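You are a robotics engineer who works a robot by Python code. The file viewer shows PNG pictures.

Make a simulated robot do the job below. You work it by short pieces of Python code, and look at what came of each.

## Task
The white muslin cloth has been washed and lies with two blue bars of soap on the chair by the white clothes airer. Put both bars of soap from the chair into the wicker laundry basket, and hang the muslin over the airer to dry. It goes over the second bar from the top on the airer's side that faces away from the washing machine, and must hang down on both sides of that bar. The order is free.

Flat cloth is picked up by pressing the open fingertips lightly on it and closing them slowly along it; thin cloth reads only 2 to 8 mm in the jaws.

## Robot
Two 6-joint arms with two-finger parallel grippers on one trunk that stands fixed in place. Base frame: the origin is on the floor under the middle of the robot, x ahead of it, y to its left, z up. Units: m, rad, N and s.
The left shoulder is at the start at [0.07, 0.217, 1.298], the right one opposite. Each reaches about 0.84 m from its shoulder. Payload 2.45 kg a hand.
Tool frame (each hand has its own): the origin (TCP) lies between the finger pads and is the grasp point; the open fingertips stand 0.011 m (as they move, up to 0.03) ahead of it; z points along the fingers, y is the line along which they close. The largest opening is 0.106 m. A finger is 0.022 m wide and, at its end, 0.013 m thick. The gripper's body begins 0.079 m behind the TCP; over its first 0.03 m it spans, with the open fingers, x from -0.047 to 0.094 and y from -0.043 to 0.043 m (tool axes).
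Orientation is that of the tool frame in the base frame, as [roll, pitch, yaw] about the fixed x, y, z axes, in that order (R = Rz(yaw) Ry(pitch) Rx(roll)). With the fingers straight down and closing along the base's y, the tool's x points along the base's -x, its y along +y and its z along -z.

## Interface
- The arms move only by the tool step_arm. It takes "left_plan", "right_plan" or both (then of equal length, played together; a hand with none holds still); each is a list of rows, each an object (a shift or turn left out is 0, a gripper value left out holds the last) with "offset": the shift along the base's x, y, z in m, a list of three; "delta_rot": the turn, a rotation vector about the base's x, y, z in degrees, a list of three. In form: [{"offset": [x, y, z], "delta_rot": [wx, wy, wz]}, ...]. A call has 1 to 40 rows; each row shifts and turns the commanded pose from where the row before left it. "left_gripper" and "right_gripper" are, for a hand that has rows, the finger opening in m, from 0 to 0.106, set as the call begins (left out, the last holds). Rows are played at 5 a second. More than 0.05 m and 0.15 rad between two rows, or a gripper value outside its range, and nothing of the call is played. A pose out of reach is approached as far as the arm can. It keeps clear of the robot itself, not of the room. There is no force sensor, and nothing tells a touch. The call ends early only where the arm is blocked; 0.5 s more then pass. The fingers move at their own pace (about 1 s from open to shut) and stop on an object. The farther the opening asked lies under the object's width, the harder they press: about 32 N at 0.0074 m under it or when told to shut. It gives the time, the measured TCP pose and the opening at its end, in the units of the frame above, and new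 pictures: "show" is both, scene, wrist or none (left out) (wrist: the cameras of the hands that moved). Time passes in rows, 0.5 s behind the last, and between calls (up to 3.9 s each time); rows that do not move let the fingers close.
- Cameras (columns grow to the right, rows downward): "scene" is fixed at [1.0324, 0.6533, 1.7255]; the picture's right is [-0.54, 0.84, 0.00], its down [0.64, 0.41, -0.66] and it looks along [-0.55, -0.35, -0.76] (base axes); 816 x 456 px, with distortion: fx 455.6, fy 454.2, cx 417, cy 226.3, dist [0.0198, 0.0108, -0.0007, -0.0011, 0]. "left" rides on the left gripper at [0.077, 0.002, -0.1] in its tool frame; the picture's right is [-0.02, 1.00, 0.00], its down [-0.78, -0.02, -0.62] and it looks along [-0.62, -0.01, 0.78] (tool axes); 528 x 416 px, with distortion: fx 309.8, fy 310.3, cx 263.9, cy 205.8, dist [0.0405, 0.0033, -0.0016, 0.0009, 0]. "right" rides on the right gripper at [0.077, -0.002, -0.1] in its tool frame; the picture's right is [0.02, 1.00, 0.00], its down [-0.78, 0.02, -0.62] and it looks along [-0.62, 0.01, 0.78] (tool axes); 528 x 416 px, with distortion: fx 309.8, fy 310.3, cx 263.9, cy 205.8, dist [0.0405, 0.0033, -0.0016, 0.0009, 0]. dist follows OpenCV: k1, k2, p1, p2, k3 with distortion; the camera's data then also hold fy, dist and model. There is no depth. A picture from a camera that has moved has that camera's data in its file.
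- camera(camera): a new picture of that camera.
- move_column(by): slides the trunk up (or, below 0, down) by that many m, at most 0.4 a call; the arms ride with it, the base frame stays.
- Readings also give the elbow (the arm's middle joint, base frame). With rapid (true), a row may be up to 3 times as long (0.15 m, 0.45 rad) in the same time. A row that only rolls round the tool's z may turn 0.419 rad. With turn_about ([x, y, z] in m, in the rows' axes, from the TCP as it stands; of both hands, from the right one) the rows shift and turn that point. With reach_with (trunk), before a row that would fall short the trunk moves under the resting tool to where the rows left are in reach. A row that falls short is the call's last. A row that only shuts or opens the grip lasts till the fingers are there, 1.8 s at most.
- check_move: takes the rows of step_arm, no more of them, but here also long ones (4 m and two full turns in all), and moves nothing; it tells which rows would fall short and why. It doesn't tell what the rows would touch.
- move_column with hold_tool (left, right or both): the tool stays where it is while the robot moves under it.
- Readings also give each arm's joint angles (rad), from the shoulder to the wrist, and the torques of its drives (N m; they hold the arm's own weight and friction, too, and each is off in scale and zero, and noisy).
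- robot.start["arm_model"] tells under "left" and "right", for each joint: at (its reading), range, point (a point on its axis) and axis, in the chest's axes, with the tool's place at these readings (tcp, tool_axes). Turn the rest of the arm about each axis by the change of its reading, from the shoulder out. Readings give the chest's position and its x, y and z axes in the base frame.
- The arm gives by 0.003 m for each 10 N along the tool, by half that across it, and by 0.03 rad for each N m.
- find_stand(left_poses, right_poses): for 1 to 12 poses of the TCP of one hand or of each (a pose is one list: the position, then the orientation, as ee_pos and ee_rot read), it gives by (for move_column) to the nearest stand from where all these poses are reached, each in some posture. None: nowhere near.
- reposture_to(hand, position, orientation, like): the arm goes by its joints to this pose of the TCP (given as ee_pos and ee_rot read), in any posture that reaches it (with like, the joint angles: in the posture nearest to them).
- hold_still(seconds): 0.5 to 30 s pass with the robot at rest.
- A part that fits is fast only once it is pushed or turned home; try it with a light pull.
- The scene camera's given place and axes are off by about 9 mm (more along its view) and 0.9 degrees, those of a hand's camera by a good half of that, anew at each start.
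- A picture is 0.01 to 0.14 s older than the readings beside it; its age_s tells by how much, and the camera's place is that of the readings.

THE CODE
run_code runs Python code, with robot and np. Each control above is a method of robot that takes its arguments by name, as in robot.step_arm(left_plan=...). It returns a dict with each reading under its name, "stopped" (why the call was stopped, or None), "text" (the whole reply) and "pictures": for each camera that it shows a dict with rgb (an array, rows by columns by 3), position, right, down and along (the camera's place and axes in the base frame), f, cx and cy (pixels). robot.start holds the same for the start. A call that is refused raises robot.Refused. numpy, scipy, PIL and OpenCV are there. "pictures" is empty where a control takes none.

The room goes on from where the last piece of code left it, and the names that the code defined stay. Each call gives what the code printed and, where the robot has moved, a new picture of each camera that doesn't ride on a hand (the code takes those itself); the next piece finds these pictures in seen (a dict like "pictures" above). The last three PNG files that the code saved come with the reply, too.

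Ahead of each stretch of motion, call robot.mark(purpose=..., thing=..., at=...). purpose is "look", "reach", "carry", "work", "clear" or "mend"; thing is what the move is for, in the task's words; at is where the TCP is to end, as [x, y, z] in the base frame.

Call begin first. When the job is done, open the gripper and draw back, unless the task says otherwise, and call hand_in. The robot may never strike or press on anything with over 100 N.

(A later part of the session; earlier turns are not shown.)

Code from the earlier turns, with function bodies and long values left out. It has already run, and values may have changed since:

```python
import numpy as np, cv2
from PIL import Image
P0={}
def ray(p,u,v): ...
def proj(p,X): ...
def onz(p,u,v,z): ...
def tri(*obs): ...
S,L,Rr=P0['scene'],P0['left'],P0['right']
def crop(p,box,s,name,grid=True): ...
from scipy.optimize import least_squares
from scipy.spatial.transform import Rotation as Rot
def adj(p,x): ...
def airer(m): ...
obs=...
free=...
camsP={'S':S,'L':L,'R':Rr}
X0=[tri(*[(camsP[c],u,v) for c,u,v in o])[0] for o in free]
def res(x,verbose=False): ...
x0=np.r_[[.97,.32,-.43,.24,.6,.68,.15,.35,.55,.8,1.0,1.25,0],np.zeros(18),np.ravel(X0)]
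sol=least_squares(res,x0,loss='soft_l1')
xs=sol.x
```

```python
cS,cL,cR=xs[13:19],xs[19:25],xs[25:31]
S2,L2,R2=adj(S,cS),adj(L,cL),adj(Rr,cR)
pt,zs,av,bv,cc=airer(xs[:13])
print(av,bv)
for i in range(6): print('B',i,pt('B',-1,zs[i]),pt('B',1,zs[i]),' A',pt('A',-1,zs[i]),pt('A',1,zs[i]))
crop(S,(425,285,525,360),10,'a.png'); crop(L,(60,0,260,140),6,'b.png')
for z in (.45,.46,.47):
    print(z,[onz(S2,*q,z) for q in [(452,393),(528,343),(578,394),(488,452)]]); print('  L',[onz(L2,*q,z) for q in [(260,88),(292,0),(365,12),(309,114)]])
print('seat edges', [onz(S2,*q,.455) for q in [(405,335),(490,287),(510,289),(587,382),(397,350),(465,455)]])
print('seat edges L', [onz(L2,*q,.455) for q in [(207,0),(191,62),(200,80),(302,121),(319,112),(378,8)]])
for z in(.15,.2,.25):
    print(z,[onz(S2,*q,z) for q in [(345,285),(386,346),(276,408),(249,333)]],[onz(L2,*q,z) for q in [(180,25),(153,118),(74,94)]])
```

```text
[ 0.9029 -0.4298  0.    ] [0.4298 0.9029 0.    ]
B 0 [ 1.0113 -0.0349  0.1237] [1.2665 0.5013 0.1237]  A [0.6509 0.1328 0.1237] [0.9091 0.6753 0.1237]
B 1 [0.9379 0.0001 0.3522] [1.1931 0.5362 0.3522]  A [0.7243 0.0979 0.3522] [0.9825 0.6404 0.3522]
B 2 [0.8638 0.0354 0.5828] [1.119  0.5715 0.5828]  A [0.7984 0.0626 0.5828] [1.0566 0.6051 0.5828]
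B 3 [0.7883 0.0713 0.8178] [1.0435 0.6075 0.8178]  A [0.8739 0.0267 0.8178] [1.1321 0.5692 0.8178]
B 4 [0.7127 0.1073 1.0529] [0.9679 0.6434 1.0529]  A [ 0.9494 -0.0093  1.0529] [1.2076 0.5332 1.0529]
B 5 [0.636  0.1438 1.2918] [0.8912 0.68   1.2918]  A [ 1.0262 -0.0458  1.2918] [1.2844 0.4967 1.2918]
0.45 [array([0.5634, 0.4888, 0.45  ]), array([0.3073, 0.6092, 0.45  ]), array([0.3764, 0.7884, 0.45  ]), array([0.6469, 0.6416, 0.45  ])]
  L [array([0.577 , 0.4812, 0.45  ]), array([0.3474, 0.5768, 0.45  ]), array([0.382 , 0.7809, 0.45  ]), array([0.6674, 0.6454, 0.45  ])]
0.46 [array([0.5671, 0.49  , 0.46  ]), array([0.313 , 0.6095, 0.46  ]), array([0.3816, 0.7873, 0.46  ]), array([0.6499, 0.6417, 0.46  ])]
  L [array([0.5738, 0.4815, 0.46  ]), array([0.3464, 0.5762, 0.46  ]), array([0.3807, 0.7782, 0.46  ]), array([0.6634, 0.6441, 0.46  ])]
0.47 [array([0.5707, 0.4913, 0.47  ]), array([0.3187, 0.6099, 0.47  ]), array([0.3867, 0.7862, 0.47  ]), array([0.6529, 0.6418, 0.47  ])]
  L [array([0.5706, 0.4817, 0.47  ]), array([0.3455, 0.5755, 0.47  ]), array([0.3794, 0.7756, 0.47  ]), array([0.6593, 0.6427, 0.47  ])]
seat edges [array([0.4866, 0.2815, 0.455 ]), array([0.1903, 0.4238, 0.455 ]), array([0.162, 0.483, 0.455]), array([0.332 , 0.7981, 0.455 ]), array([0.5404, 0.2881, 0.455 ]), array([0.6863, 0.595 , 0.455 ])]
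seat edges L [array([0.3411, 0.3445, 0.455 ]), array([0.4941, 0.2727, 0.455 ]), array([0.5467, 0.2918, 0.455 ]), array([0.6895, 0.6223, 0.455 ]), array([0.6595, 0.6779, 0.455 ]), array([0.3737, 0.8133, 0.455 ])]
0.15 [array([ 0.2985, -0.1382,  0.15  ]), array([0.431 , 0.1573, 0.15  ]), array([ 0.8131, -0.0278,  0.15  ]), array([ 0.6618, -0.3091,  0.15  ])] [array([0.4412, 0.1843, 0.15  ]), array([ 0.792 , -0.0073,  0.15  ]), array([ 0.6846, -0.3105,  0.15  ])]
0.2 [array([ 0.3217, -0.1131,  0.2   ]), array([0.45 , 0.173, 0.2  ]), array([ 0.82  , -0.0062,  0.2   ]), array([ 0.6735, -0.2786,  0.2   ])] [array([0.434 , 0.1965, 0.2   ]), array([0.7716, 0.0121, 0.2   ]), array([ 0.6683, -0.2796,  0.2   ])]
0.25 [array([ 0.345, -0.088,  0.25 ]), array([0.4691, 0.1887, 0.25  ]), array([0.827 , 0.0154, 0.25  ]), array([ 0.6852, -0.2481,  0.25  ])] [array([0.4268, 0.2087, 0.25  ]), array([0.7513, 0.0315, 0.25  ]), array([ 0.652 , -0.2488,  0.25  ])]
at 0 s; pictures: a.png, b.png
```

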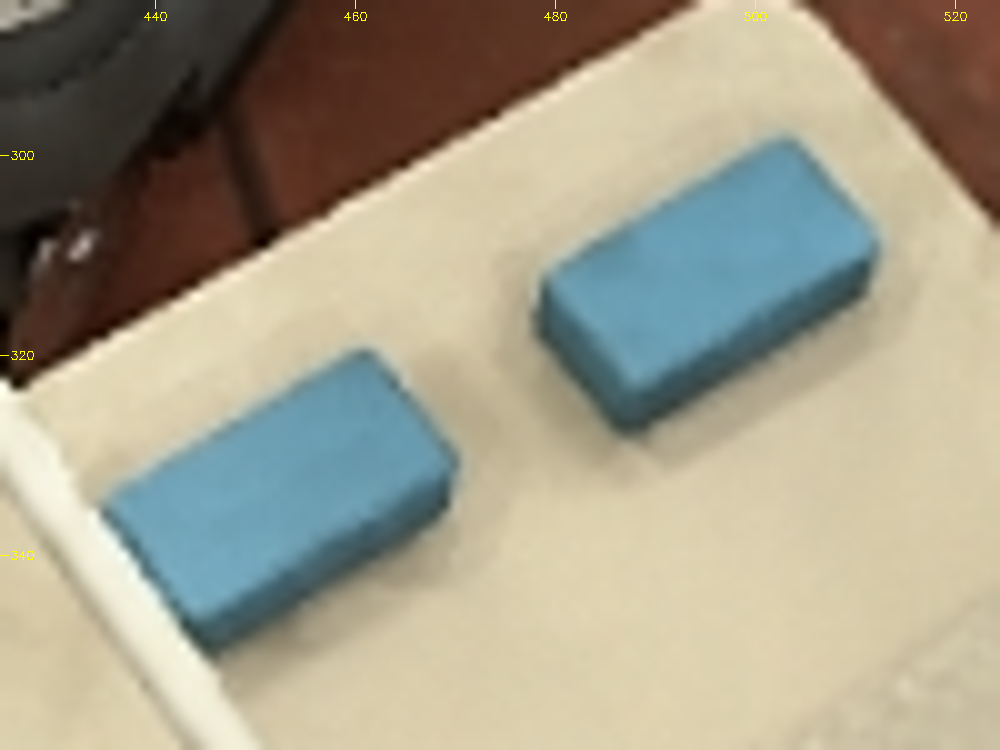

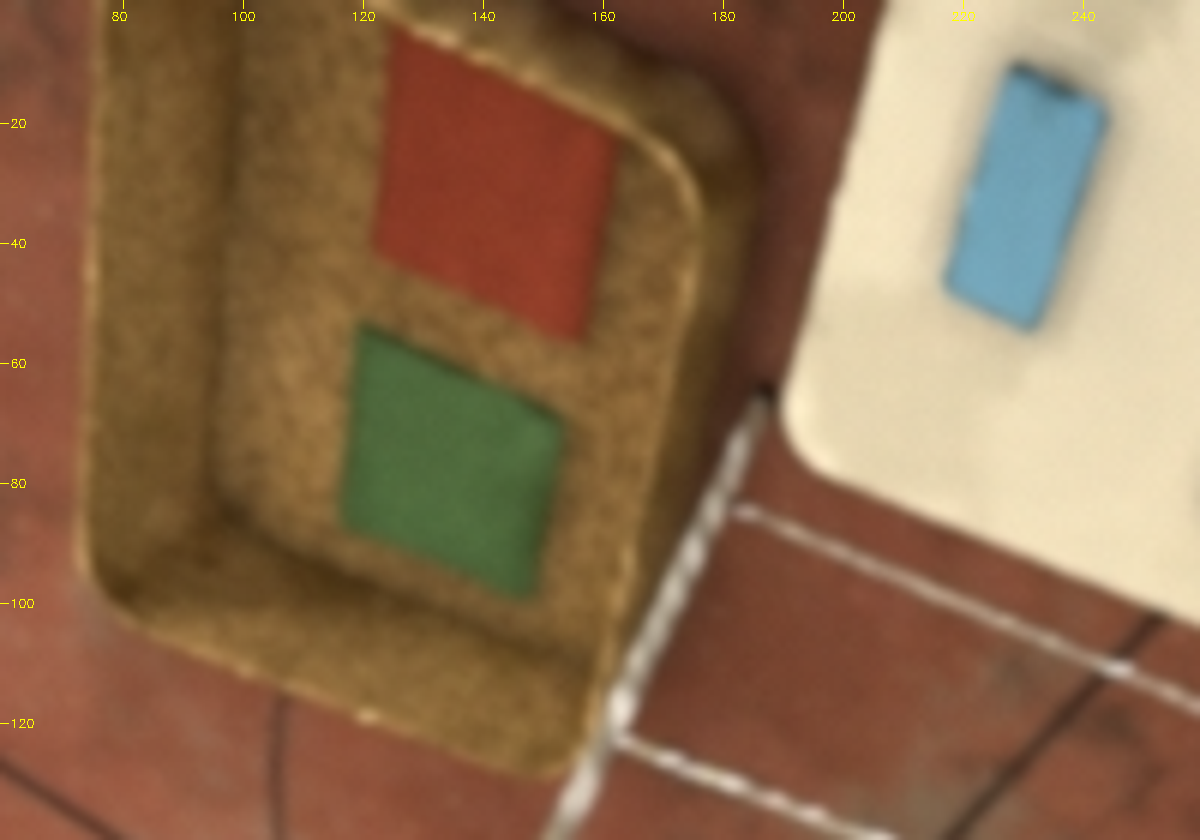

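```python
AM=robot.start['arm_model']
def fk(h,q,chest):
    m=AM[h]; R=np.eye(3); t=np.zeros(3); pts=[]
    for i in range(7):
        p=np.array(m['point'][i]); ax=np.array(m['axis'][i]); pts.append(R@p+t)
        if np.linalg.norm(ax)<.5: continue
        Ri=Rot.from_rotvec(ax/np.linalg.norm(ax)*(q[i]-m['at'][i])).as_matrix()
        t=R@(p-Ri@p)+t; R=R@Ri
    tcp=R@np.array(m['tcp'])+t; Rt=R@np.array(m['tool_axes']).T
    C=np.array(robot.start['chest axes']).T; c=np.array([.0026,.0019,chest])
    return C@tcp+c, C@Rt, np.array(pts)@C.T+c
def ik(h,pos,R,chest,q0):
    idx=[0,1,3,4,5,6]; rg=np.array(AM[h]['range'])[idx]
    def f(x):
        q=np.zeros(7);q[idx]=x; p,Rt,_=fk(h,q,chest)
        return np.r_[p-pos,.3*Rot.from_matrix(Rt@R.T).as_rotvec()]
    s=least_squares(f,np.clip(np.array(q0)[idx],rg[:,0]+1e-4,rg[:,1]-1e-4),bounds=(rg[:,0],rg[:,1]))
    q=np.zeros(7);q[idx]=s.x; return q,np.linalg.norm(s.fun)
def ab(a,b,z): return av*a+bv*b+np.array([0,0,z])
def toab(p): p=np.array(p); return np.array([p@av,p@bv,p[...,2]]).T
YA=np.arctan2(av[1],av[0])
def Rdown(yaw): # camera toward the robot when yaw=0
    return Rot.from_euler('z',yaw).as_matrix()@np.diag([-1.,1,-1])
qL=np.array(robot.start['left_joint angles']); qR=np.array(robot.start['right_joint angles'])
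print(fk('left',qL,1.2967)[0],fk('right',qR,1.2967)[0])
for z in (.48,.49):
    s1=[onz(S2,*q,z) for q in [(434.5,335),(461,319),(470.3,330.5),(444.5,346.5)]]; s2=[onz(S2,*q,z) for q in [(478.3,312.5),(503.3,297.7),(512.5,308.5),(487.5,324)]]
    s1l=[onz(L2,*q,z) for q in [(216.5,47.5),(228,11),(244.5,18),(232,55.5)]]
    print(z,toab(s1),toab(s1l),toab(s2),sep='\n')
def allik(h,pos,R,chest,n=30):
    rg=np.array(AM[h]['range']); out=[]; rs=np.random.RandomState(0)
    for k in range(n):
        q,e=ik(h,pos,R,chest,rs.uniform(rg[:,0],rg[:,1]))
        if e<1e-3 and not any(np.abs(q-o).max()<.05 for o in out): out.append(q)
    return out
for name,p in [('soap1',ab(.2,.535,.475)),('soap2',ab(.06,.535,.475)),('basket',ab(.43,.12,.04))]:
  for ch in (.6,.7,.9):
    for q in allik('left',p,Rdown(YA),ch,12): print(name,ch,q,'elbow',fk('left',q,ch)[2][3])
crop(Rr,(60,200,300,416),4,'a.png')
```

```text
[0.3253 0.5038 1.3796] [0.6017 0.0194 1.3004]
0.48
[[0.2504 0.5216 0.48  ]
 [0.1514 0.5202 0.48  ]
 [0.1507 0.5667 0.48  ]
 [0.2462 0.568  0.48  ]]
[[0.2529 0.5185 0.48  ]
 [0.1561 0.5195 0.48  ]
 [0.1525 0.5662 0.48  ]
 [0.2541 0.5668 0.48  ]]
[[ 0.0924  0.5304  0.48  ]
 [-0.0079  0.5301  0.48  ]
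 [-0.007   0.576   0.48  ]
 [ 0.0931  0.5771  0.48  ]]
0.49
[[0.2536 0.5257 0.49  ]
 [0.1554 0.5243 0.49  ]
 [0.1547 0.5705 0.49  ]
 [0.2494 0.5717 0.49  ]]
[[0.2504 0.519  0.49  ]
 [0.1546 0.5199 0.49  ]
 [0.1511 0.5662 0.49  ]
 [0.2516 0.5668 0.49  ]]
[[ 0.0969  0.5344  0.49  ]
 [-0.0026  0.5341  0.49  ]
 [-0.0017  0.5797  0.49  ]
 [ 0.0975  0.5808  0.49  ]]
soap1 0.6 [-0.0167  2.0635  0.      1.9503  2.0277 -1.3788 -0.1054] elbow [0.1008 0.4782 0.7407]
soap1 0.7 [ 0.163   1.2325  0.      1.9941  1.3267 -1.8571 -0.0285] elbow [0.1142 0.4967 0.6078]
soap1 0.7 [-0.2126  1.9096  0.      1.9942  1.7942 -1.2389 -0.0221] elbow [0.1187 0.4967 0.7909]
soap1 0.9 [-0.05    0.7589  0.      1.768   0.7619 -1.664  -0.3085] elbow [0.0877 0.4207 0.6833]
at 0 s; pictures: a.png
```

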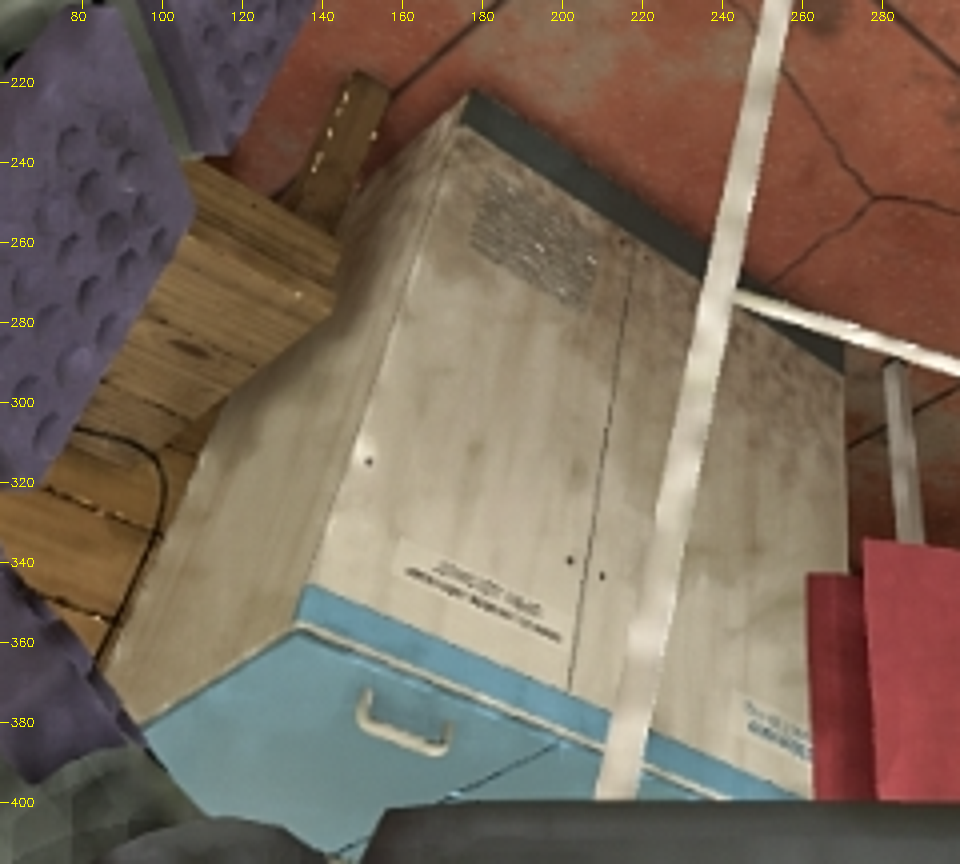

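```python
def scan(name,p,R,chs,h='left'):
  for ch in chs:
    sols=allik(h,p,R,ch,10)
    for q in sols: print(name,ch,q.round(2),'elbow',fk(h,q,ch)[2][3].round(2))
    if not sols: print(name,ch,'-')
scan('soap1',ab(.202,.543,.475),Rdown(YA),(.55,.62,.75,.8,.85,1.0))
scan('soap2',ab(.043,.553,.475),Rdown(YA),(.55,.62,.7,.8,.9,1.0,1.1))
scan('basket',ab(.43,.2,.04),Rdown(YA),(.53,.6,.65))
scan('basket',ab(.43,.1,.04),Rdown(YA),(.53,.6,.65))
def eul(R): return list(Rot.from_matrix(R).as_euler('xyz'))
for p in [ab(.202,.543,.475),ab(.043,.553,.475),ab(.43,.2,.04),ab(.43,.1,.04)]:
    print(robot.find_stand(left_poses=[list(p)+eul(Rdown(YA))])['text'])
```

```text
soap1 0.55 [ 0.    2.21  0.    1.86  2.2  -1.4  -0.21] elbow [0.1  0.45 0.73]
soap1 0.62 [-0.07  2.04  0.    1.94  1.99 -1.35 -0.11] elbow [0.11 0.48 0.75]
soap1 0.75 [ 0.09  1.13  0.    1.94  1.19 -1.81 -0.1 ] elbow [0.11 0.49 0.63]
soap1 0.8 [ 0.02  1.01  0.    1.9   1.05 -1.77 -0.16] elbow [0.1  0.47 0.64]
soap1 0.85 [-0.01  0.88  0.    1.83  0.9  -1.72 -0.24] elbow [0.1  0.45 0.66]
soap1 1.0 [-0.    0.55  0.    1.47  0.55 -1.48 -0.5 ] elbow [0.1  0.37 0.75]
soap2 0.55 -
soap2 0.62 -
soap2 0.7 -
soap2 0.8 -
soap2 0.9 -
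soap2 1.0 [-0.66  1.16  0.    1.69  1.08 -0.96 -0.31] elbow [0.02 0.49 0.89]
soap2 1.1 [-0.34  0.7   0.    1.3   0.79 -1.03 -0.64] elbow [0.02 0.41 0.88]
basket 0.53 -
basket 0.6 -
basket 0.65 [ 0.43 -0.4   0.    0.65 -0.39 -1.15 -0.1 ] elbow [0.21 0.1  0.41]
basket 0.53 -
basket 0.6 -
basket 0.65 -
by: -0.3
by: -0.3
by: None
by: None
at 0 s; pictures: scene
```

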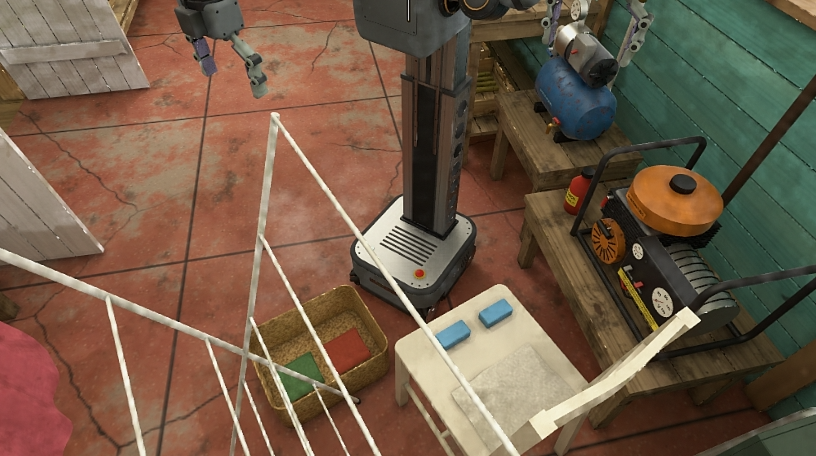

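```python
def fs(p,R,h='left'):
    r=robot.find_stand(**{h+'_poses':[list(map(float,p))+list(map(float,eul(R)))]}); return r.get('by')
def tilt(R,axis,deg): return Rot.from_rotvec(np.array(axis,float)*np.radians(deg)).as_matrix()@R
for a in (.40,.44,.50,.55):
    for b in (.20,.23,.26,.29):
        out=[]
        for tl in (0,10,20):
            R=tilt(Rdown(YA),av,-tl)
            out.append(fs(ab(a,b,.05),R))
        print(a,b,ab(a,b,.05),out)
print(tilt(Rdown(YA),av,-20)[:,2])
```

```text
0.4 0.2 [0.4471 0.0087 0.05  ] [None, None, None]
0.4 0.23 [0.46   0.0358 0.05  ] [None, None, None]
0.4 0.26 [0.4729 0.0628 0.05  ] [None, None, None]
0.4 0.29 [0.4858 0.0899 0.05  ] [None, None, -0.7]
0.44 0.2 [ 0.4832 -0.0085  0.05  ] [None, None, None]
0.44 0.23 [0.4961 0.0186 0.05  ] [None, None, None]
0.44 0.26 [0.509  0.0457 0.05  ] [None, None, None]
0.44 0.29 [0.5219 0.0727 0.05  ] [None, -0.7, None]
0.5 0.2 [ 0.5374 -0.0343  0.05  ] [None, None, None]
0.5 0.23 [ 0.5503 -0.0072  0.05  ] [None, None, None]
0.5 0.26 [0.5632 0.0199 0.05  ] [None, None, None]
0.5 0.29 [0.5761 0.047  0.05  ] [None, None, None]
0.55 0.2 [ 0.5826 -0.0558  0.05  ] [None, None, None]
0.55 0.23 [ 0.5955 -0.0287  0.05  ] [None, None, None]
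0.55 0.26 [ 0.6084 -0.0016  0.05  ] [None, None, None]
0.55 0.29 [0.6212 0.0255 0.05  ] [None, None, None]
[-0.147  -0.3088 -0.9397]
at 0 s; pictures: scene
```

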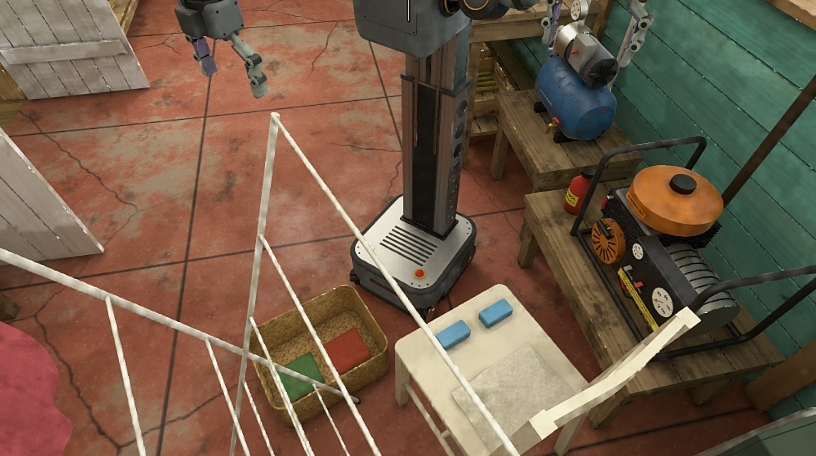

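```python
import time
t0=time.time()
for z in (.05,.08,.12,.16,.2,.25):
    print(z,[fs(ab(.43,b,z),Rdown(YA)) for b in (.1,.15,.2,.25,.29)], 'R',[fs(ab(.43,b,z),Rdown(YA),'right') for b in (.1,.2,.29)])
print(time.time()-t0)
for tl in (0,20,40,60):
    print('right soap',tl,[fs(p,tilt(Rdown(YA),av,tl),'right') for p in (ab(.202,.543,.475),ab(.043,.553,.475))])
r=robot.check_move(left_plan=[{'offset':list(ab(.43,.22,.85)-np.array(robot.start['left_ee_pos'])),'delta_rot':[0,0,-25]}]); print(r['text'])
r=robot.check_move(left_plan=[{'offset':list(ab(.43,.22,.05)-np.array(robot.start['left_ee_pos'])),'delta_rot':[0,0,-25]}]); print(r['text'])
```

```text
0.05 [None, None, None, None, None] R [None, None, None]
0.08 [None, None, None, None, None] R [None, None, None]
0.12 [None, None, None, None, None] R [None, None, None]
0.16 [None, None, None, None, None] R [None, None, None]
0.2 [None, None, None, None, None] R [None, None, None]
0.25 [None, None, None, None, None] R [None, None, None]
10.122457504272461
right soap 0 [None, None]
right soap 20 [None, None]
right soap 40 [None, None]
right soap 60 [None, None]
left hand would fall short: row 1 (row 1: joint 2 at its end (1 is at the shoulder); short by 0.417 m and 0.244 rad; no clear posture reaches the last pose from here; with reach_with the robot looks for a place from which the rows are in reach)
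left hand would fall short: row 1 (row 1: joint 5 at its end (1 is at the shoulder); short by 1.377 m and 0.419 rad; no clear posture reaches the last pose from here; with reach_with the robot looks for a place from which the rows are in reach)
at 0 s; pictures: scene
```

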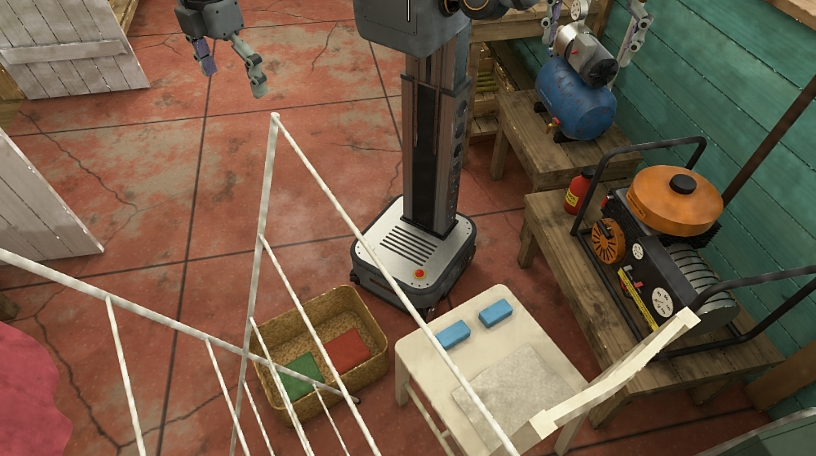

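```python
for x in (.4,.47,.54,.6):
    row=[]
    for y in (0.03,.06,.09,.12,.15,.2):
        p=np.array([x,y,.06]); by=fs(p,Rdown(YA)); 
        if by is not None:
            q,e=ik('left',p,Rdown(YA),1.2967+by,[.3,-.2,0,1,0,-1,0]); row.append((y,by,q[[0,1,3]].round(2).tolist()))
        else: row.append((y,None))
    print(x,row)
for x in (.4,.47,.54):
    row=[]
    for y in (-.09,-.12,-.15,-.2):
        p=np.array([x,y,.06]); by=fs(p,Rdown(YA),'right'); 
        if by is not None:
            q,e=ik('right',p,Rdown(YA),1.2967+by,[.3,-.2,0,1,0,-1,0]); row.append((y,by,q[[0,1,3]].round(2).tolist()))
        else: row.append((y,None))
    print(x,row)
```

```text
0.4 [(0.03, None), (0.06, None), (0.09, None), (0.12, None), (0.15, -0.6, [0.01, -0.15, 1.24]), (0.2, -0.6, [0.01, -0.04, 1.27])]
0.47 [(0.03, None), (0.06, None), (0.09, None), (0.12, None), (0.15, -0.6, [0.29, -0.13, 0.9]), (0.2, -0.6, [0.28, -0.03, 0.93])]
0.54 [(0.03, None), (0.06, None), (0.09, None), (0.12, -0.7, [0.47, -0.19, 0.96]), (0.15, -0.7, [0.45, -0.13, 0.99]), (0.2, -0.7, [0.44, -0.03, 1.02])]
0.6 [(0.03, None), (0.06, None), (0.09, None), (0.12, None), (0.15, None), (0.2, None)]
0.4 [(-0.09, None), (-0.12, None), (-0.15, -0.6, [0.01, -0.16, 1.24]), (-0.2, -0.6, [0.01, -0.04, 1.27])]
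0.47 [(-0.09, None), (-0.12, None), (-0.15, -0.6, [0.29, -0.13, 0.9]), (-0.2, -0.6, [0.28, -0.03, 0.93])]
0.54 [(-0.09, None), (-0.12, -0.7, [0.47, -0.19, 0.96]), (-0.15, -0.7, [0.45, -0.14, 0.99]), (-0.2, -0.7, [0.44, -0.04, 1.02])]
at 0 s; pictures: scene
```

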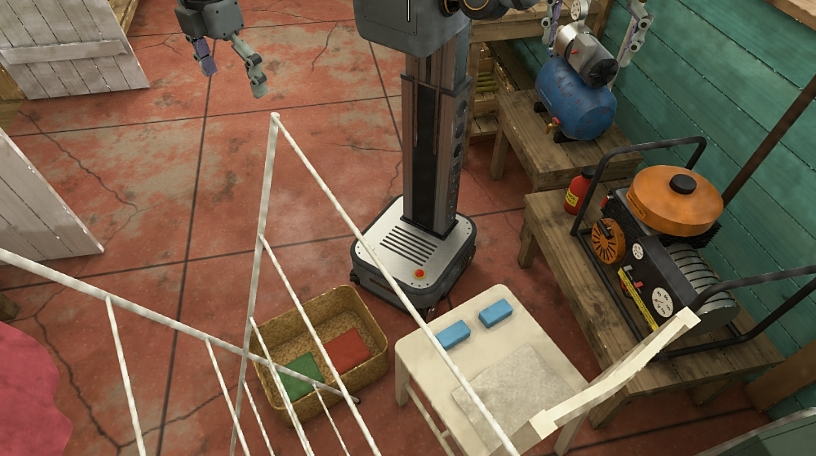

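```python
pr=np.array(robot.start['right_ee_pos'])
for x,z in ((.47,.72),(.5,.76),(.52,.80),(.47,.83)):
  for y in (-.12,-.09,-.06,-.03,0.):
    p=np.array([x,y,z]); mid=np.array([.55,-.2,1.0])
    r=robot.check_move(right_plan=[{'offset':list(mid-pr)},{'offset':list(p-mid)}])
    q,e=ik('right',p,Rdown(0),1.2967,[.3,-.2,0,1,0,-1,0])
    print(p,q[[0,1,3]].round(2),r['text'][:200])
```

```text
[ 0.47 -0.12  0.72] [ 0.21 -0.22  1.18] right hand would fall short: row 1, 2 (row 1: joint 2, 3 at its end (1 is at the shoulder); short by 0.372 m and 0.0 rad; the last pose is in reach with the trunk moved by 0.1 m; with reach_with the r
[ 0.47 -0.09  0.72] [ 0.22 -0.28  1.14] right hand would fall short: row 1, 2 (row 1: joint 2, 3 at its end (1 is at the shoulder); short by 0.372 m and 0.0 rad; the last pose is in reach with the trunk moved by 0.1 m; with reach_with the r
[ 0.47 -0.06  0.72] [ 0.25 -0.34  1.09] right hand would fall short: row 1, 2 (row 1: joint 2, 3 at its end (1 is at the shoulder); short by 0.372 m and 0.0 rad; no clear posture reaches the last pose from here; it does with the tool turned
[ 0.47 -0.03  0.72] [ 0.27 -0.39  1.02] right hand would fall short: row 1, 2 (row 1: joint 2, 3 at its end (1 is at the shoulder); short by 0.372 m and 0.0 rad; no clear posture reaches the last pose from here; it does with the tool turned
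[0.47 0.   0.72] [ 0.36 -0.4   0.87] right hand would fall short: row 1, 2 (row 1: joint 2, 3 at its end (1 is at the shoulder); short by 0.372 m and 0.0 rad; no clear posture reaches the last pose from here; with reach_with the robot lo
[ 0.5  -0.12  0.76] [ 0.3  -0.22  1.2 ] right hand would fall short: row 1, 2 (row 1: joint 2, 3 at its end (1 is at the shoulder); short by 0.372 m and 0.0 rad; the last pose is in reach with the trunk moved by 0.1 m; with reach_with the r
[ 0.5  -0.09  0.76] [ 0.31 -0.28  1.16] right hand would fall short: row 1, 2 (row 1: joint 2, 3 at its end (1 is at the shoulder); short by 0.372 m and 0.0 rad; the last pose is in reach with the trunk moved by 0.1 m; with reach_with the r
[ 0.5  -0.06  0.76] [ 0.33 -0.34  1.1 ] right hand would fall short: row 1, 2 (row 1: joint 2, 3 at its end (1 is at the shoulder); short by 0.372 m and 0.0 rad; no clear posture reaches the last pose from here; it does with the tool turned
[ 0.5  -0.03  0.76] [ 0.36 -0.39  1.03] right hand would fall short: row 1, 2 (row 1: joint 2, 3 at its end (1 is at the shoulder); short by 0.372 m and 0.0 rad; no clear posture reaches the last pose from here; it does with the tool turned
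[0.5  0.   0.76] [ 0.44 -0.4   0.88] right hand would fall short: row 1, 2 (row 1: joint 2, 3 at its end (1 is at the shoulder); short by 0.372 m and 0.0 rad; no clear posture reaches the last pose from here; with reach_with the robot lo
[ 0.52 -0.12  0.8 ] [ 0.36 -0.23  1.24] right hand would fall short: row 1, 2 (row 1: joint 2, 3 at its end (1 is at the shoulder); short by 0.372 m and 0.0 rad; the last pose is in reach with the trunk moved by 0.1 m; with reach_with the r
[ 0.52 -0.09  0.8 ] [ 0.37 -0.29  1.2 ] right hand would fall short: row 1, 2 (row 1: joint 2, 3 at its end (1 is at the shoulder); short by 0.372 m and 0.0 rad; no clear posture reaches the last pose from here; it does with the tool turned
[ 0.52 -0.06  0.8 ] [ 0.39 -0.35  1.14] right hand would fall short: row 1, 2 (row 1: joint 2, 3 at its end (1 is at the shoulder); short by 0.372 m and 0.0 rad; no clear posture reaches the last pose from here; it does with the tool turned
[ 0.52 -0.03  0.8 ] [ 0.42 -0.4   1.07] right hand would fall short: row 1, 2 (row 1: joint 2, 3 at its end (1 is at the shoulder); short by 0.372 m and 0.0 rad; no clear posture reaches the last pose from here; it does with the tool turned
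[0.52 0.   0.8 ] [ 0.51 -0.4   0.92] right hand would fall short: row 1, 2 (row 1: joint 2, 3 at its end (1 is at the shoulder); short by 0.372 m and 0.0 rad; no clear posture reaches the last pose from here; with reach_with the robot lo
[ 0.47 -0.12  0.83] [ 0.17 -0.3   1.56] right hand would fall short: row 1, 2 (row 1: joint 2, 3 at its end (1 is at the shoulder); short by 0.372 m and 0.0 rad; no clear posture reaches the last pose from here; it does with the tool turned
[ 0.47 -0.09  0.83] [ 0.18 -0.38  1.53] right hand would fall short: row 1, 2 (row 1: joint 2, 3 at its end (1 is at the shoulder); short by 0.372 m and 0.0 rad; no clear posture reaches the last pose from here; it does with the tool turned
[ 0.47 -0.06  0.83] [ 0.22 -0.4   1.45] right hand would fall short: row 1, 2 (row 1: joint 2, 3 at its end (1 is at the shoulder); short by 0.372 m and 0.0 rad; no clear posture reaches the last pose from here; it does with the tool turned
[ 0.47 -0.03  0.83] [ 0.28 -0.4   1.35] right hand would fall short: row 1, 2 (row 1: joint 2, 3 at its end (1 is at the shoulder); short by 0.372 m and 0.0 rad; no clear posture reaches the last pose from here; with reach_with the robot lo
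[0.47 0.   0.83] [ 0.34 -0.4   1.23] right hand would fall short: row 1, 2 (row 1: joint 2, 3 at its end (1 is at the shoulder); short by 0.372 m and 0.0 rad; no clear posture reaches the last pose from here; with reach_with the robot lo
at 0 s; pictures: scene
```

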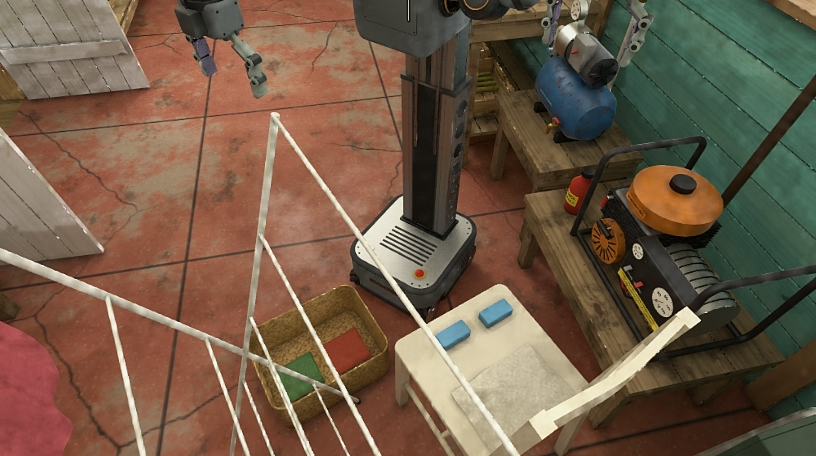

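```python
def Rlean(yaw,deg): # fingers lean toward the camera side by deg (negative: away from it)
    return Rdown(yaw)@Rot.from_euler('y',np.radians(deg)).as_matrix()
print(toab(Rlean(YA,22).T))
for tl in (20,25,30):
  for yw in (90,105):
    print('tilt',tl,'yaw',yw)
    for a in (.40,.44,.48):
        print('  ',a,[fs(ab(a,b,.05),Rlean(YA+np.radians(yw),tl)) for b in (.19,.21,.23,.25,.27)])
```

```text
[[-0.9272  0.      0.3746]
 [-0.      1.      0.    ]
 [-0.3746  0.     -0.9272]]
tilt 20 yaw 90
   0.4 [None, None, None, None, -0.7]
   0.44 [None, None, None, -0.7, None]
   0.48 [None, None, None, None, None]
tilt 20 yaw 105
   0.4 [None, None, None, None, -0.7]
   0.44 [None, None, None, None, -0.7]
   0.48 [None, None, None, None, None]
tilt 25 yaw 90
   0.4 [None, None, None, -0.7, -0.7]
   0.44 [None, None, None, None, None]
   0.48 [None, None, None, None, None]
tilt 25 yaw 105
   0.4 [None, None, None, None, -0.7]
   0.44 [None, None, None, -0.7, -0.7]
   0.48 [None, None, None, None, None]
tilt 30 yaw 90
   0.4 [None, None, -0.7, -0.7, -0.7]
   0.44 [None, None, None, None, None]
   0.48 [None, None, None, None, None]
tilt 30 yaw 105
   0.4 [None, None, None, None, -0.7]
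   0.44 [None, None, -0.7, -0.7, -0.7]
   0.48 [None, None, None, None, None]
at 0 s; pictures: scene
```

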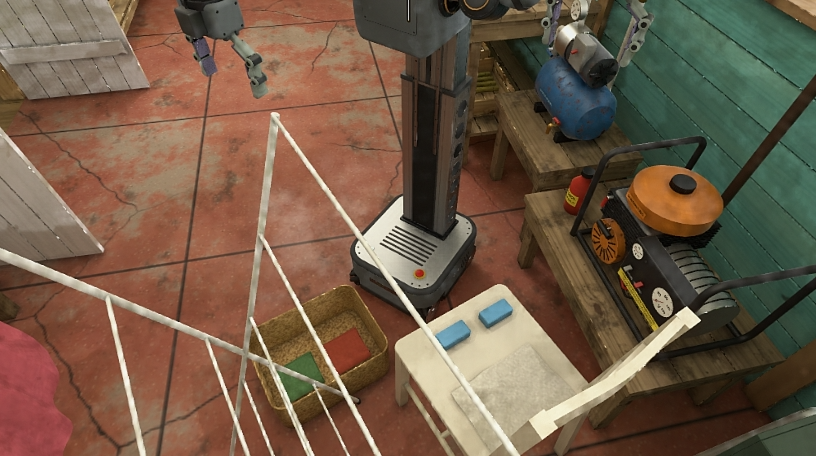

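```python
def Reul(e): return Rot.from_euler('xyz',e).as_matrix()
def rows_from(poses,p0,R0):
    rows=[]
    for p,R in poses:
        rows.append({'offset':[float(v) for v in p-p0],'delta_rot':[float(v) for v in np.degrees(Rot.from_matrix(R@R0.T).as_rotvec())]}); p0,R0=p,R
    return rows
def jpath(h,qs,chest,n):
    out=[]
    for qa,qb in zip(qs[:-1],qs[1:]):
        for s in np.linspace(0,1,n+1)[1:]:
            p,R,_=fk(h,qa+(qb-qa)*s,chest); out.append((p,R))
    return out
p0,R0,_=fk('right',qR,1.2967)
for j1 in (.2,.4,.6,.8):
  for el in (.6,1.0):
    qa=np.array([j1,0.0,0,el,0,-(j1+el),0]); qm=np.array([1.2,0,0,.7,0,-1.7,0])
    qb=qa.copy(); qb[1]=-.4
    ps=jpath('right',[qR,qm,qa],1.2967,8)+jpath('right',[qa,qb],1.2967,20)
    r=robot.check_move(right_plan=rows_from(ps,p0,R0))
    print(j1,el,r['text'][:230])
```

```text
0.2 0.6 right hand would fall short: row 25, 26, 27, 28, 29, 30, 31, 32, 33, 34, 35, 36 (row 25: the arm would meet the robot's body; short by 0.006 m and 0.0 rad; no clear posture reaches the last pose from here; with reach_with the robo
0.2 1.0 right hand would fall short: row 25, 26, 27, 28, 29, 30, 31, 32, 33, 34, 35, 36 (row 25: the arm would meet the robot's body; short by 0.005 m and 0.0 rad; no clear posture reaches the last pose from here; with reach_with the robo
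0.4 0.6 right hand would fall short: row 27, 28, 29, 30, 31, 32, 33, 34, 35, 36 (row 27: the arm would meet the robot's body; short by 0.014 m and 0.017 rad; no clear posture reaches the last pose from here; with reach_with the robot look
0.4 1.0 right hand would fall short: row 27, 28, 29, 30, 31, 32, 33, 34, 35, 36 (row 27: the arm would meet the robot's body; short by 0.015 m and 0.017 rad; no clear posture reaches the last pose from here; with reach_with the robot look
0.6 0.6 right hand would fall short: row 30, 31, 32, 33, 34, 35, 36 (row 30: the arm would meet the robot's body; short by 0.011 m and 0.017 rad; no clear posture reaches the last pose from here; with reach_with the robot looks for a plac
0.6 1.0 right hand would fall short: row 30, 31, 32, 33, 34, 35, 36 (row 30: the arm would meet the robot's body; short by 0.013 m and 0.017 rad; the last pose is in reach with the trunk moved by 0.1 m; with reach_with the robot looks for
0.8 0.6 right hand would fall short: row 33, 34, 35, 36 (row 33: the arm would meet the robot's body; short by 0.015 m and 0.017 rad; the last pose is in reach with the trunk moved by -0.5 m; with reach_with the robot looks for a place fr
0.8 1.0 right hand would fall short: row 32, 33, 34, 35, 36 (row 32: the arm would meet the robot's body; short by 0.004 m and 0.0 rad; the last pose is in reach with the trunk moved by 0.15 m; with reach_with the robot looks for a place
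at 0 s; pictures: scene
```

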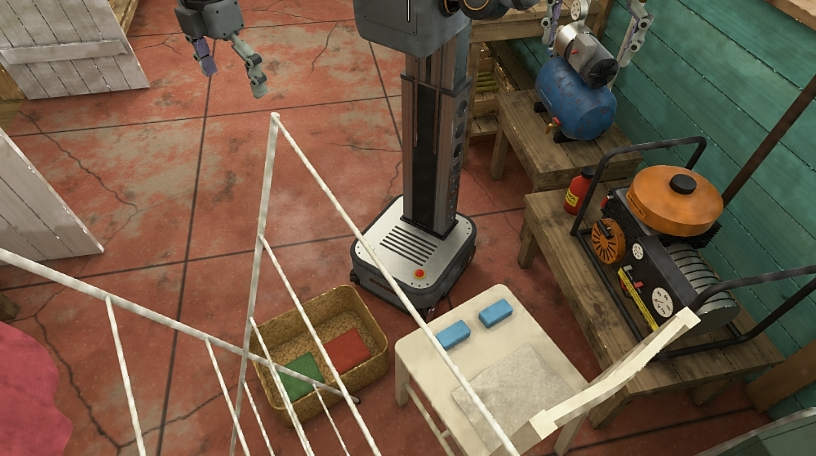

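```python
def j2lim(j1): return np.interp(j1,[0,.2,.4,.6,.8,1.0,1.2],[-.16,-.17,-.195,-.26,-.315,-.37,-.4])
Rpick=Rlean(YA,15); Rplace=Rlean(YA+np.pi/2,15)
for a,b in ((.487,.24),(.405,.24)):
  for ch in (.56,.58,.6,.62,.64,.66):
    o=[]
    for z in (.06,.10,.14):
        q,e=ik('left',ab(a,b,z),Rplace,ch,[.6,-.2,0,.7,0,-1.3,1.5]); o.append((q[[0,1,3]].round(2).tolist(),round(float(q[1]-j2lim(q[0])),3),round(float(e),3)))
    print(a,ch,o)
print(q)
scan('soap1',ab(.202,.543,.49),Rpick,(.97,1.0)); scan('soap1pre',ab(.23,.543,.60),Rpick,(.97,1.0))
scan('soap2',ab(.043,.553,.49),Rpick,(.97,1.0,1.04)); scan('soap2pre',ab(.07,.553,.57),Rpick,(.97,1.0,1.04))
RR=Rlean(np.radians(55),-20); scan('park',np.array([.5,-.27,1.27]),RR,(1.2967,),'right')
```

```text
0.487 0.56 [([0.63, -0.29, 0.76], -0.021, 0.0), ([0.59, -0.31, 0.94], -0.056, 0.0), ([0.59, -0.34, 1.07], -0.081, 0.0)]
0.487 0.58 [([0.67, -0.28, 0.63], 0.002, 0.0), ([0.61, -0.3, 0.86], -0.04, 0.0), ([0.59, -0.33, 1.01], -0.07, 0.0)]
0.487 0.6 [([0.75, -0.26, 0.43], 0.037, 0.0), ([0.63, -0.29, 0.76], -0.021, 0.0), ([0.59, -0.31, 0.94], -0.056, 0.0)]
0.487 0.62 [([0.85, -0.25, 0.19], 0.075, 0.005), ([0.67, -0.28, 0.63], 0.002, 0.0), ([0.61, -0.3, 0.86], -0.04, 0.0)]
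0.487 0.64 [([0.82, -0.25, 0.19], 0.071, 0.015), ([0.75, -0.26, 0.43], 0.037, 0.0), ([0.63, -0.29, 0.76], -0.021, 0.0)]
0.487 0.66 [([0.79, -0.25, 0.19], 0.067, 0.025), ([0.85, -0.25, 0.19], 0.075, 0.005), ([0.67, -0.28, 0.63], 0.002, 0.0)]
0.405 0.56 [([0.26, -0.3, 1.31], -0.125, 0.0), ([0.26, -0.33, 1.43], -0.157, 0.0), ([0.28, -0.37, 1.53], -0.188, 0.0)]
0.405 0.58 [([0.27, -0.29, 1.24], -0.109, 0.0), ([0.26, -0.32, 1.37], -0.141, 0.0), ([0.27, -0.35, 1.48], -0.173, 0.0)]
0.405 0.6 [([0.29, -0.27, 1.16], -0.092, 0.0), ([0.26, -0.3, 1.31], -0.125, 0.0), ([0.26, -0.33, 1.43], -0.157, 0.0)]
0.405 0.62 [([0.31, -0.26, 1.07], -0.076, 0.0), ([0.27, -0.29, 1.24], -0.109, 0.0), ([0.26, -0.32, 1.37], -0.141, 0.0)]
0.405 0.64 [([0.33, -0.25, 0.97], -0.058, 0.0), ([0.29, -0.27, 1.16], -0.092, 0.0), ([0.26, -0.3, 1.31], -0.125, 0.0)]
0.405 0.66 [([0.37, -0.23, 0.85], -0.04, 0.0), ([0.31, -0.26, 1.07], -0.076, 0.0), ([0.27, -0.29, 1.24], -0.109, 0.0)]
[ 0.2729 -0.2879  0.      1.236  -0.0315 -1.6127  1.2191]
soap1 0.97 [ 0.17  0.45  0.    1.43  0.32 -1.84 -0.53] elbow [0.14 0.35 0.71]
soap1 1.0 [ 0.18  0.42  0.    1.33  0.27 -1.76 -0.55] elbow [0.15 0.34 0.74]
soap1pre 0.97 -
soap1pre 1.0 -
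soap2 0.97 [-0.47  1.09  0.    1.74  0.95 -1.44 -0.26] elbow [0.03 0.48 0.83]
soap2 1.0 [-0.39  0.93  0.    1.65  0.81 -1.48 -0.35] elbow [0.03 0.45 0.82]
soap2 1.04 [-0.31  0.78  0.    1.52  0.67 -1.46 -0.46] elbow [0.03 0.42 0.83]
soap2pre 0.97 -
soap2pre 1.0 [-0.43  1.22  0.    1.83  1.08 -1.5  -0.18] elbow [0.05 0.5  0.9 ]
soap2pre 1.04 [-0.33  0.98  0.    1.73  0.86 -1.58 -0.3 ] elbow [0.04 0.46 0.87]
park 1.2967 -
at 0 s; pictures: none, as the robot has not moved
```

```python
Rpick=Rlean(YA,12); Rplace=Rlean(YA+np.pi/2,12)
for a,b,chs in ((.487,.252,(.58,.59,.6,.61)),(.405,.252,(.68,.69,.70,.71,.72))):
  for ch in chs:
    q,e=ik('left',ab(a,b,.06),Rplace,ch,[.6,-.2,0,.7,0,-1.3,1.5]); print(a,ch,q.round(2),round(q[1]-j2lim(q[0]),3),round(e,4))
scan('soap1pre',ab(.225,.543,.60),Rpick,(1.05,))
for pos in ([.55,-.25,1.2],[.58,-.22,1.15],[.6,-.25,1.25]):
  for pit in (-20,-35):
    scan(f'park {pos} {pit}',np.array(pos),Rlean(np.radians(50),pit),(1.2967,),'right')
```

```text
0.487 0.58 [ 0.67 -0.28  0.    0.65 -0.02 -1.39  1.31] 0.001 0.0
0.487 0.59 [ 0.7  -0.27  0.    0.57 -0.01 -1.34  1.31] 0.015 0.0
0.487 0.6 [ 0.74 -0.26  0.    0.46  0.01 -1.27  1.31] 0.033 0.0
0.487 0.61 [ 0.83 -0.26  0.    0.26  0.03 -1.17  1.31] 0.067 0.0
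0.405 0.68 [ 0.42 -0.22  0.    0.72 -0.   -1.22  1.23] -0.017 0.0
0.405 0.69 [ 0.46 -0.21  0.    0.63  0.01 -1.17  1.23] 0.002 0.0
0.405 0.7 [ 0.51 -0.21  0.    0.51  0.02 -1.1   1.22] 0.025 0.0
0.405 0.71 [ 0.61 -0.2   0.    0.29  0.04 -0.98  1.22] 0.064 0.0
0.405 0.72 [ 0.65 -0.2   0.    0.19  0.05 -0.91  1.22] 0.079 0.0055
soap1pre 1.05 [ 0.22  0.46  0.    1.48  0.35 -1.89 -0.51] elbow [0.15 0.35 0.8 ]
park [0.55, -0.25, 1.2] -20 1.2967 -
park [0.55, -0.25, 1.2] -35 1.2967 [ 0.74  0.54  0.    1.82  1.1  -1.98 -0.4 ] elbow [ 0.26 -0.37  1.13]
park [0.58, -0.22, 1.15] -20 1.2967 -
park [0.58, -0.22, 1.15] -35 1.2967 [ 0.69  0.37  0.    1.75  0.88 -1.93 -0.51] elbow [ 0.27 -0.33  1.1 ]
park [0.6, -0.25, 1.25] -20 1.2967 -
park [0.6, -0.25, 1.25] -35 1.2967 -
at 0 s; pictures: none, as the robot has not moved
```

```python
def segd(P,A,B):
    d=B-A; t=np.clip(((P-A)@d)/(d@d),0,1); return np.linalg.norm(P-(A+t[:,None]*d),axis=1)
OBS={}
for fr in 'AB':
    for sd in (-1,1): OBS[f'post{fr}{sd}']=(pt(fr,sd,0),pt(fr,sd,1.295),.008)
    for i in range(6): OBS[f'bar{fr}{i}']=(pt(fr,-1,zs[i]),pt(fr,1,zs[i]),.004)
for k,a in enumerate(np.linspace(-.045,.34,9)): OBS[f'back{k}']=(ab(a,.905,.46),ab(a,.94,.93),.02)
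def body(h,q,ch,w=.106):
    p,R,J=fk(h,q,ch); P=[];r=[]
    for A,B,rad in ((J[1],J[3],.06),(J[3],J[5],.055),(J[5],J[6],.05)):
        for s in np.linspace(0,1,10): P.append(A+(B-A)*s); r.append(rad)
    for x in np.linspace(-.047,.094,6):
        for y in (-.043,0,.043):
            for z in (-.079,-.1,-.13,-.16):
                if z<-.14 and x>.05: continue
                P.append(p+R@[x,y,z]); r.append(0.0)
    for sy in (-1,1):
        for z,dy in ((.03,.007),(.01,.012),(-.015,.02),(-.04,.022),(-.06,.01)): P.append(p+R@[0,sy*(w/2+dy),z]); r.append(.012)
    return np.array(P),np.array(r)
def clear(h,q,ch,w=.106,skip=()):
    P,r=body(h,q,ch,w); d={k:float((segd(P,A,B)-r-ro).min()) for k,(A,B,ro) in OBS.items() if k not in skip}
    k=min(d,key=d.get); return k,round(d[k],3)
RR=Rlean(np.radians(50),-45); pR=np.array([.55,-.25,1.2])
qRp,e=ik('right',pR,RR,1.2967,[.74,.5,0,1.8,1.1,-1.9,-.4]); print(qRp,e)
for s in np.linspace(0,1,9):
    q=qR+(qRp-qR)*s; print(fk('right',q,1.2967)[0],clear('right',q,1.2967))
pre=ab(.225,.543,.60); dz=1.2967-1.05
qpre,e=ik('left',pre,Rpick,1.05,[.22,.46,0,1.48,.35,-1.89,-.51])
for s in np.linspace(0,1,9):
    q=qL+(qpre-qL)*s; print(fk('left',q,1.2967)[0],fk('left',q,1.2967)[2][3],clear('left',q,1.2967))
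def smooth(n): s=np.linspace(0,1,n+1)[1:]; return .5*s+.5*(3*s**2-2*s**3)
psR=[fk('right',qR+(qRp-qR)*s,1.2967)[:2] for s in smooth(14)]
rowsR=rows_from(psR,*fk('right',qR,1.2967)[:2])
print(max(np.linalg.norm(r['offset']) for r in rowsR),max(np.linalg.norm(r['delta_rot']) for r in rowsR))
print(robot.check_move(right_plan=rowsR)['text'])
```

```text
[ 0.6081  0.7173  0.      1.8775  1.3114 -1.6842 -0.3839] 3.483019159965222e-10
[0.6017 0.0194 1.3004] ('postB-1', 0.045)
[ 0.6445 -0.015   1.2896] ('postB-1', 0.07)
[ 0.6774 -0.064   1.2763] ('postB-1', 0.119)
[ 0.6953 -0.1214  1.2612] ('postB-1', 0.175)
[ 0.6955 -0.1783  1.2468] ('postB-1', 0.228)
[ 0.6784 -0.2254  1.2347] ('postB-1', 0.271)
[ 0.6467 -0.255   1.2249] ('postB-1', 0.302)
[ 0.6035 -0.263   1.2146] ('postB-1', 0.321)
[ 0.55 -0.25  1.2 ] ('postB-1', 0.337)
[0.3253 0.5038 1.3796] [0.0363 0.4686 1.4539] ('barB5', 0.398)
[0.3508 0.5385 1.3153] [0.0598 0.4957 1.4026] ('barB5', 0.376)
[0.3748 0.5596 1.2445] [0.0826 0.5107 1.3463] ('back3', 0.327)
[0.3961 0.5664 1.1699] [0.1035 0.5129 1.2873] ('back3', 0.26)
[0.4135 0.5583 1.0945] [0.1215 0.5022 1.2283] ('back3', 0.21)
[0.4265 0.5357 1.0215] [0.1359 0.4791 1.1719] ('back4', 0.191)
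[0.4346 0.4996 0.9539] [0.1464 0.4446 1.1207] ('back4', 0.202)
[0.4378 0.4516 0.8948] [0.1527 0.4002 1.077 ] ('back5', 0.237)
[0.4365 0.3936 0.8467] [0.155  0.3478 1.0429] ('barB4', 0.268)
0.042540417539952066 6.96488220164305
every row is in reach
at 0 s; pictures: scene
```

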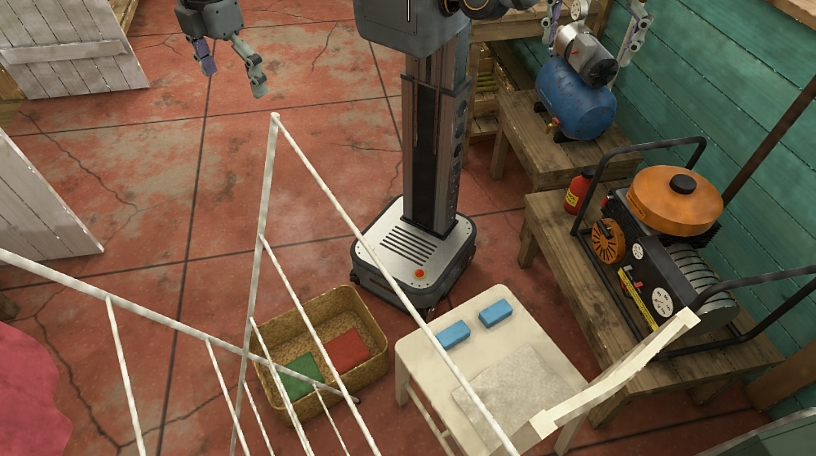

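```python
ST={}
def upd(r,show=True):
    for k,v in r.items():
        if k not in('pictures','text'): ST[k]=v
    if show:
        print('stopped:',r.get('stopped'),'t',ST['time_s'],'L ab',toab(ST['left_ee_pos']),'rot',ST['left_ee_rot'],'w',ST['left_width'],'q',ST['left_joint angles'],'chest',ST['chest position'][2])
    return r
PIC={}
def snap(c,name,save=True,s=2):
    p=robot.camera(camera=c)['pictures'][c]; PIC[name]=p
    if save:
        im=Image.fromarray(p['rgb']); im.resize((im.width*s,im.height*s),Image.LANCZOS).save(name+'.png')
    return p
robot.mark(purpose='clear',thing='right hand away from the airer',at=[.555,-.247,1.2])
upd(robot.step_arm(right_plan=rowsR)); print(ST['right_ee_pos'],ST['right_joint angles'])
robot.mark(purpose='reach',thing='first blue bar of soap',at=[float(v) for v in pre])
r=upd(robot.reposture_to(hand='left',position=[float(v) for v in pre+[0,0,dz]],orientation=[float(v) for v in eul(Rpick)],like=[float(v) for v in qpre]))
snap('left','l1')
if not r['stopped']:
    upd(robot.move_column(by=float(1.05-ST['chest position'][2])))
    snap('left','l2'); snap('right','r2')
```

```text
stopped: None t 3.5 L ab [0.0807 0.5998 1.378 ] rot [-3.14, 0.0, 3.141] w 0.106 q [0.384, 2.129, 0.0, 1.525, 2.114, -1.977, -0.042] chest 1.2972
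[0.5527, -0.2482, 1.197] [0.604, 0.719, 0.0, 1.881, 1.312, -1.679, -0.382]
stopped: None t 7.6 L ab [0.2259 0.543  0.8466] rot [-3.14, -0.207, 2.695] w 0.106 q [0.204, 0.466, 0.0, 1.496, 0.36, -1.892, -0.504] chest 1.2973
stopped: None t 11.2 L ab [0.2247 0.5424 0.6004] rot [-3.14, -0.209, 2.695] w 0.106 q [0.204, 0.466, 0.0, 1.492, 0.36, -1.89, -0.504] chest 1.0537
at 11 s; pictures: scene, l1.png, l2.png, r2.png
```

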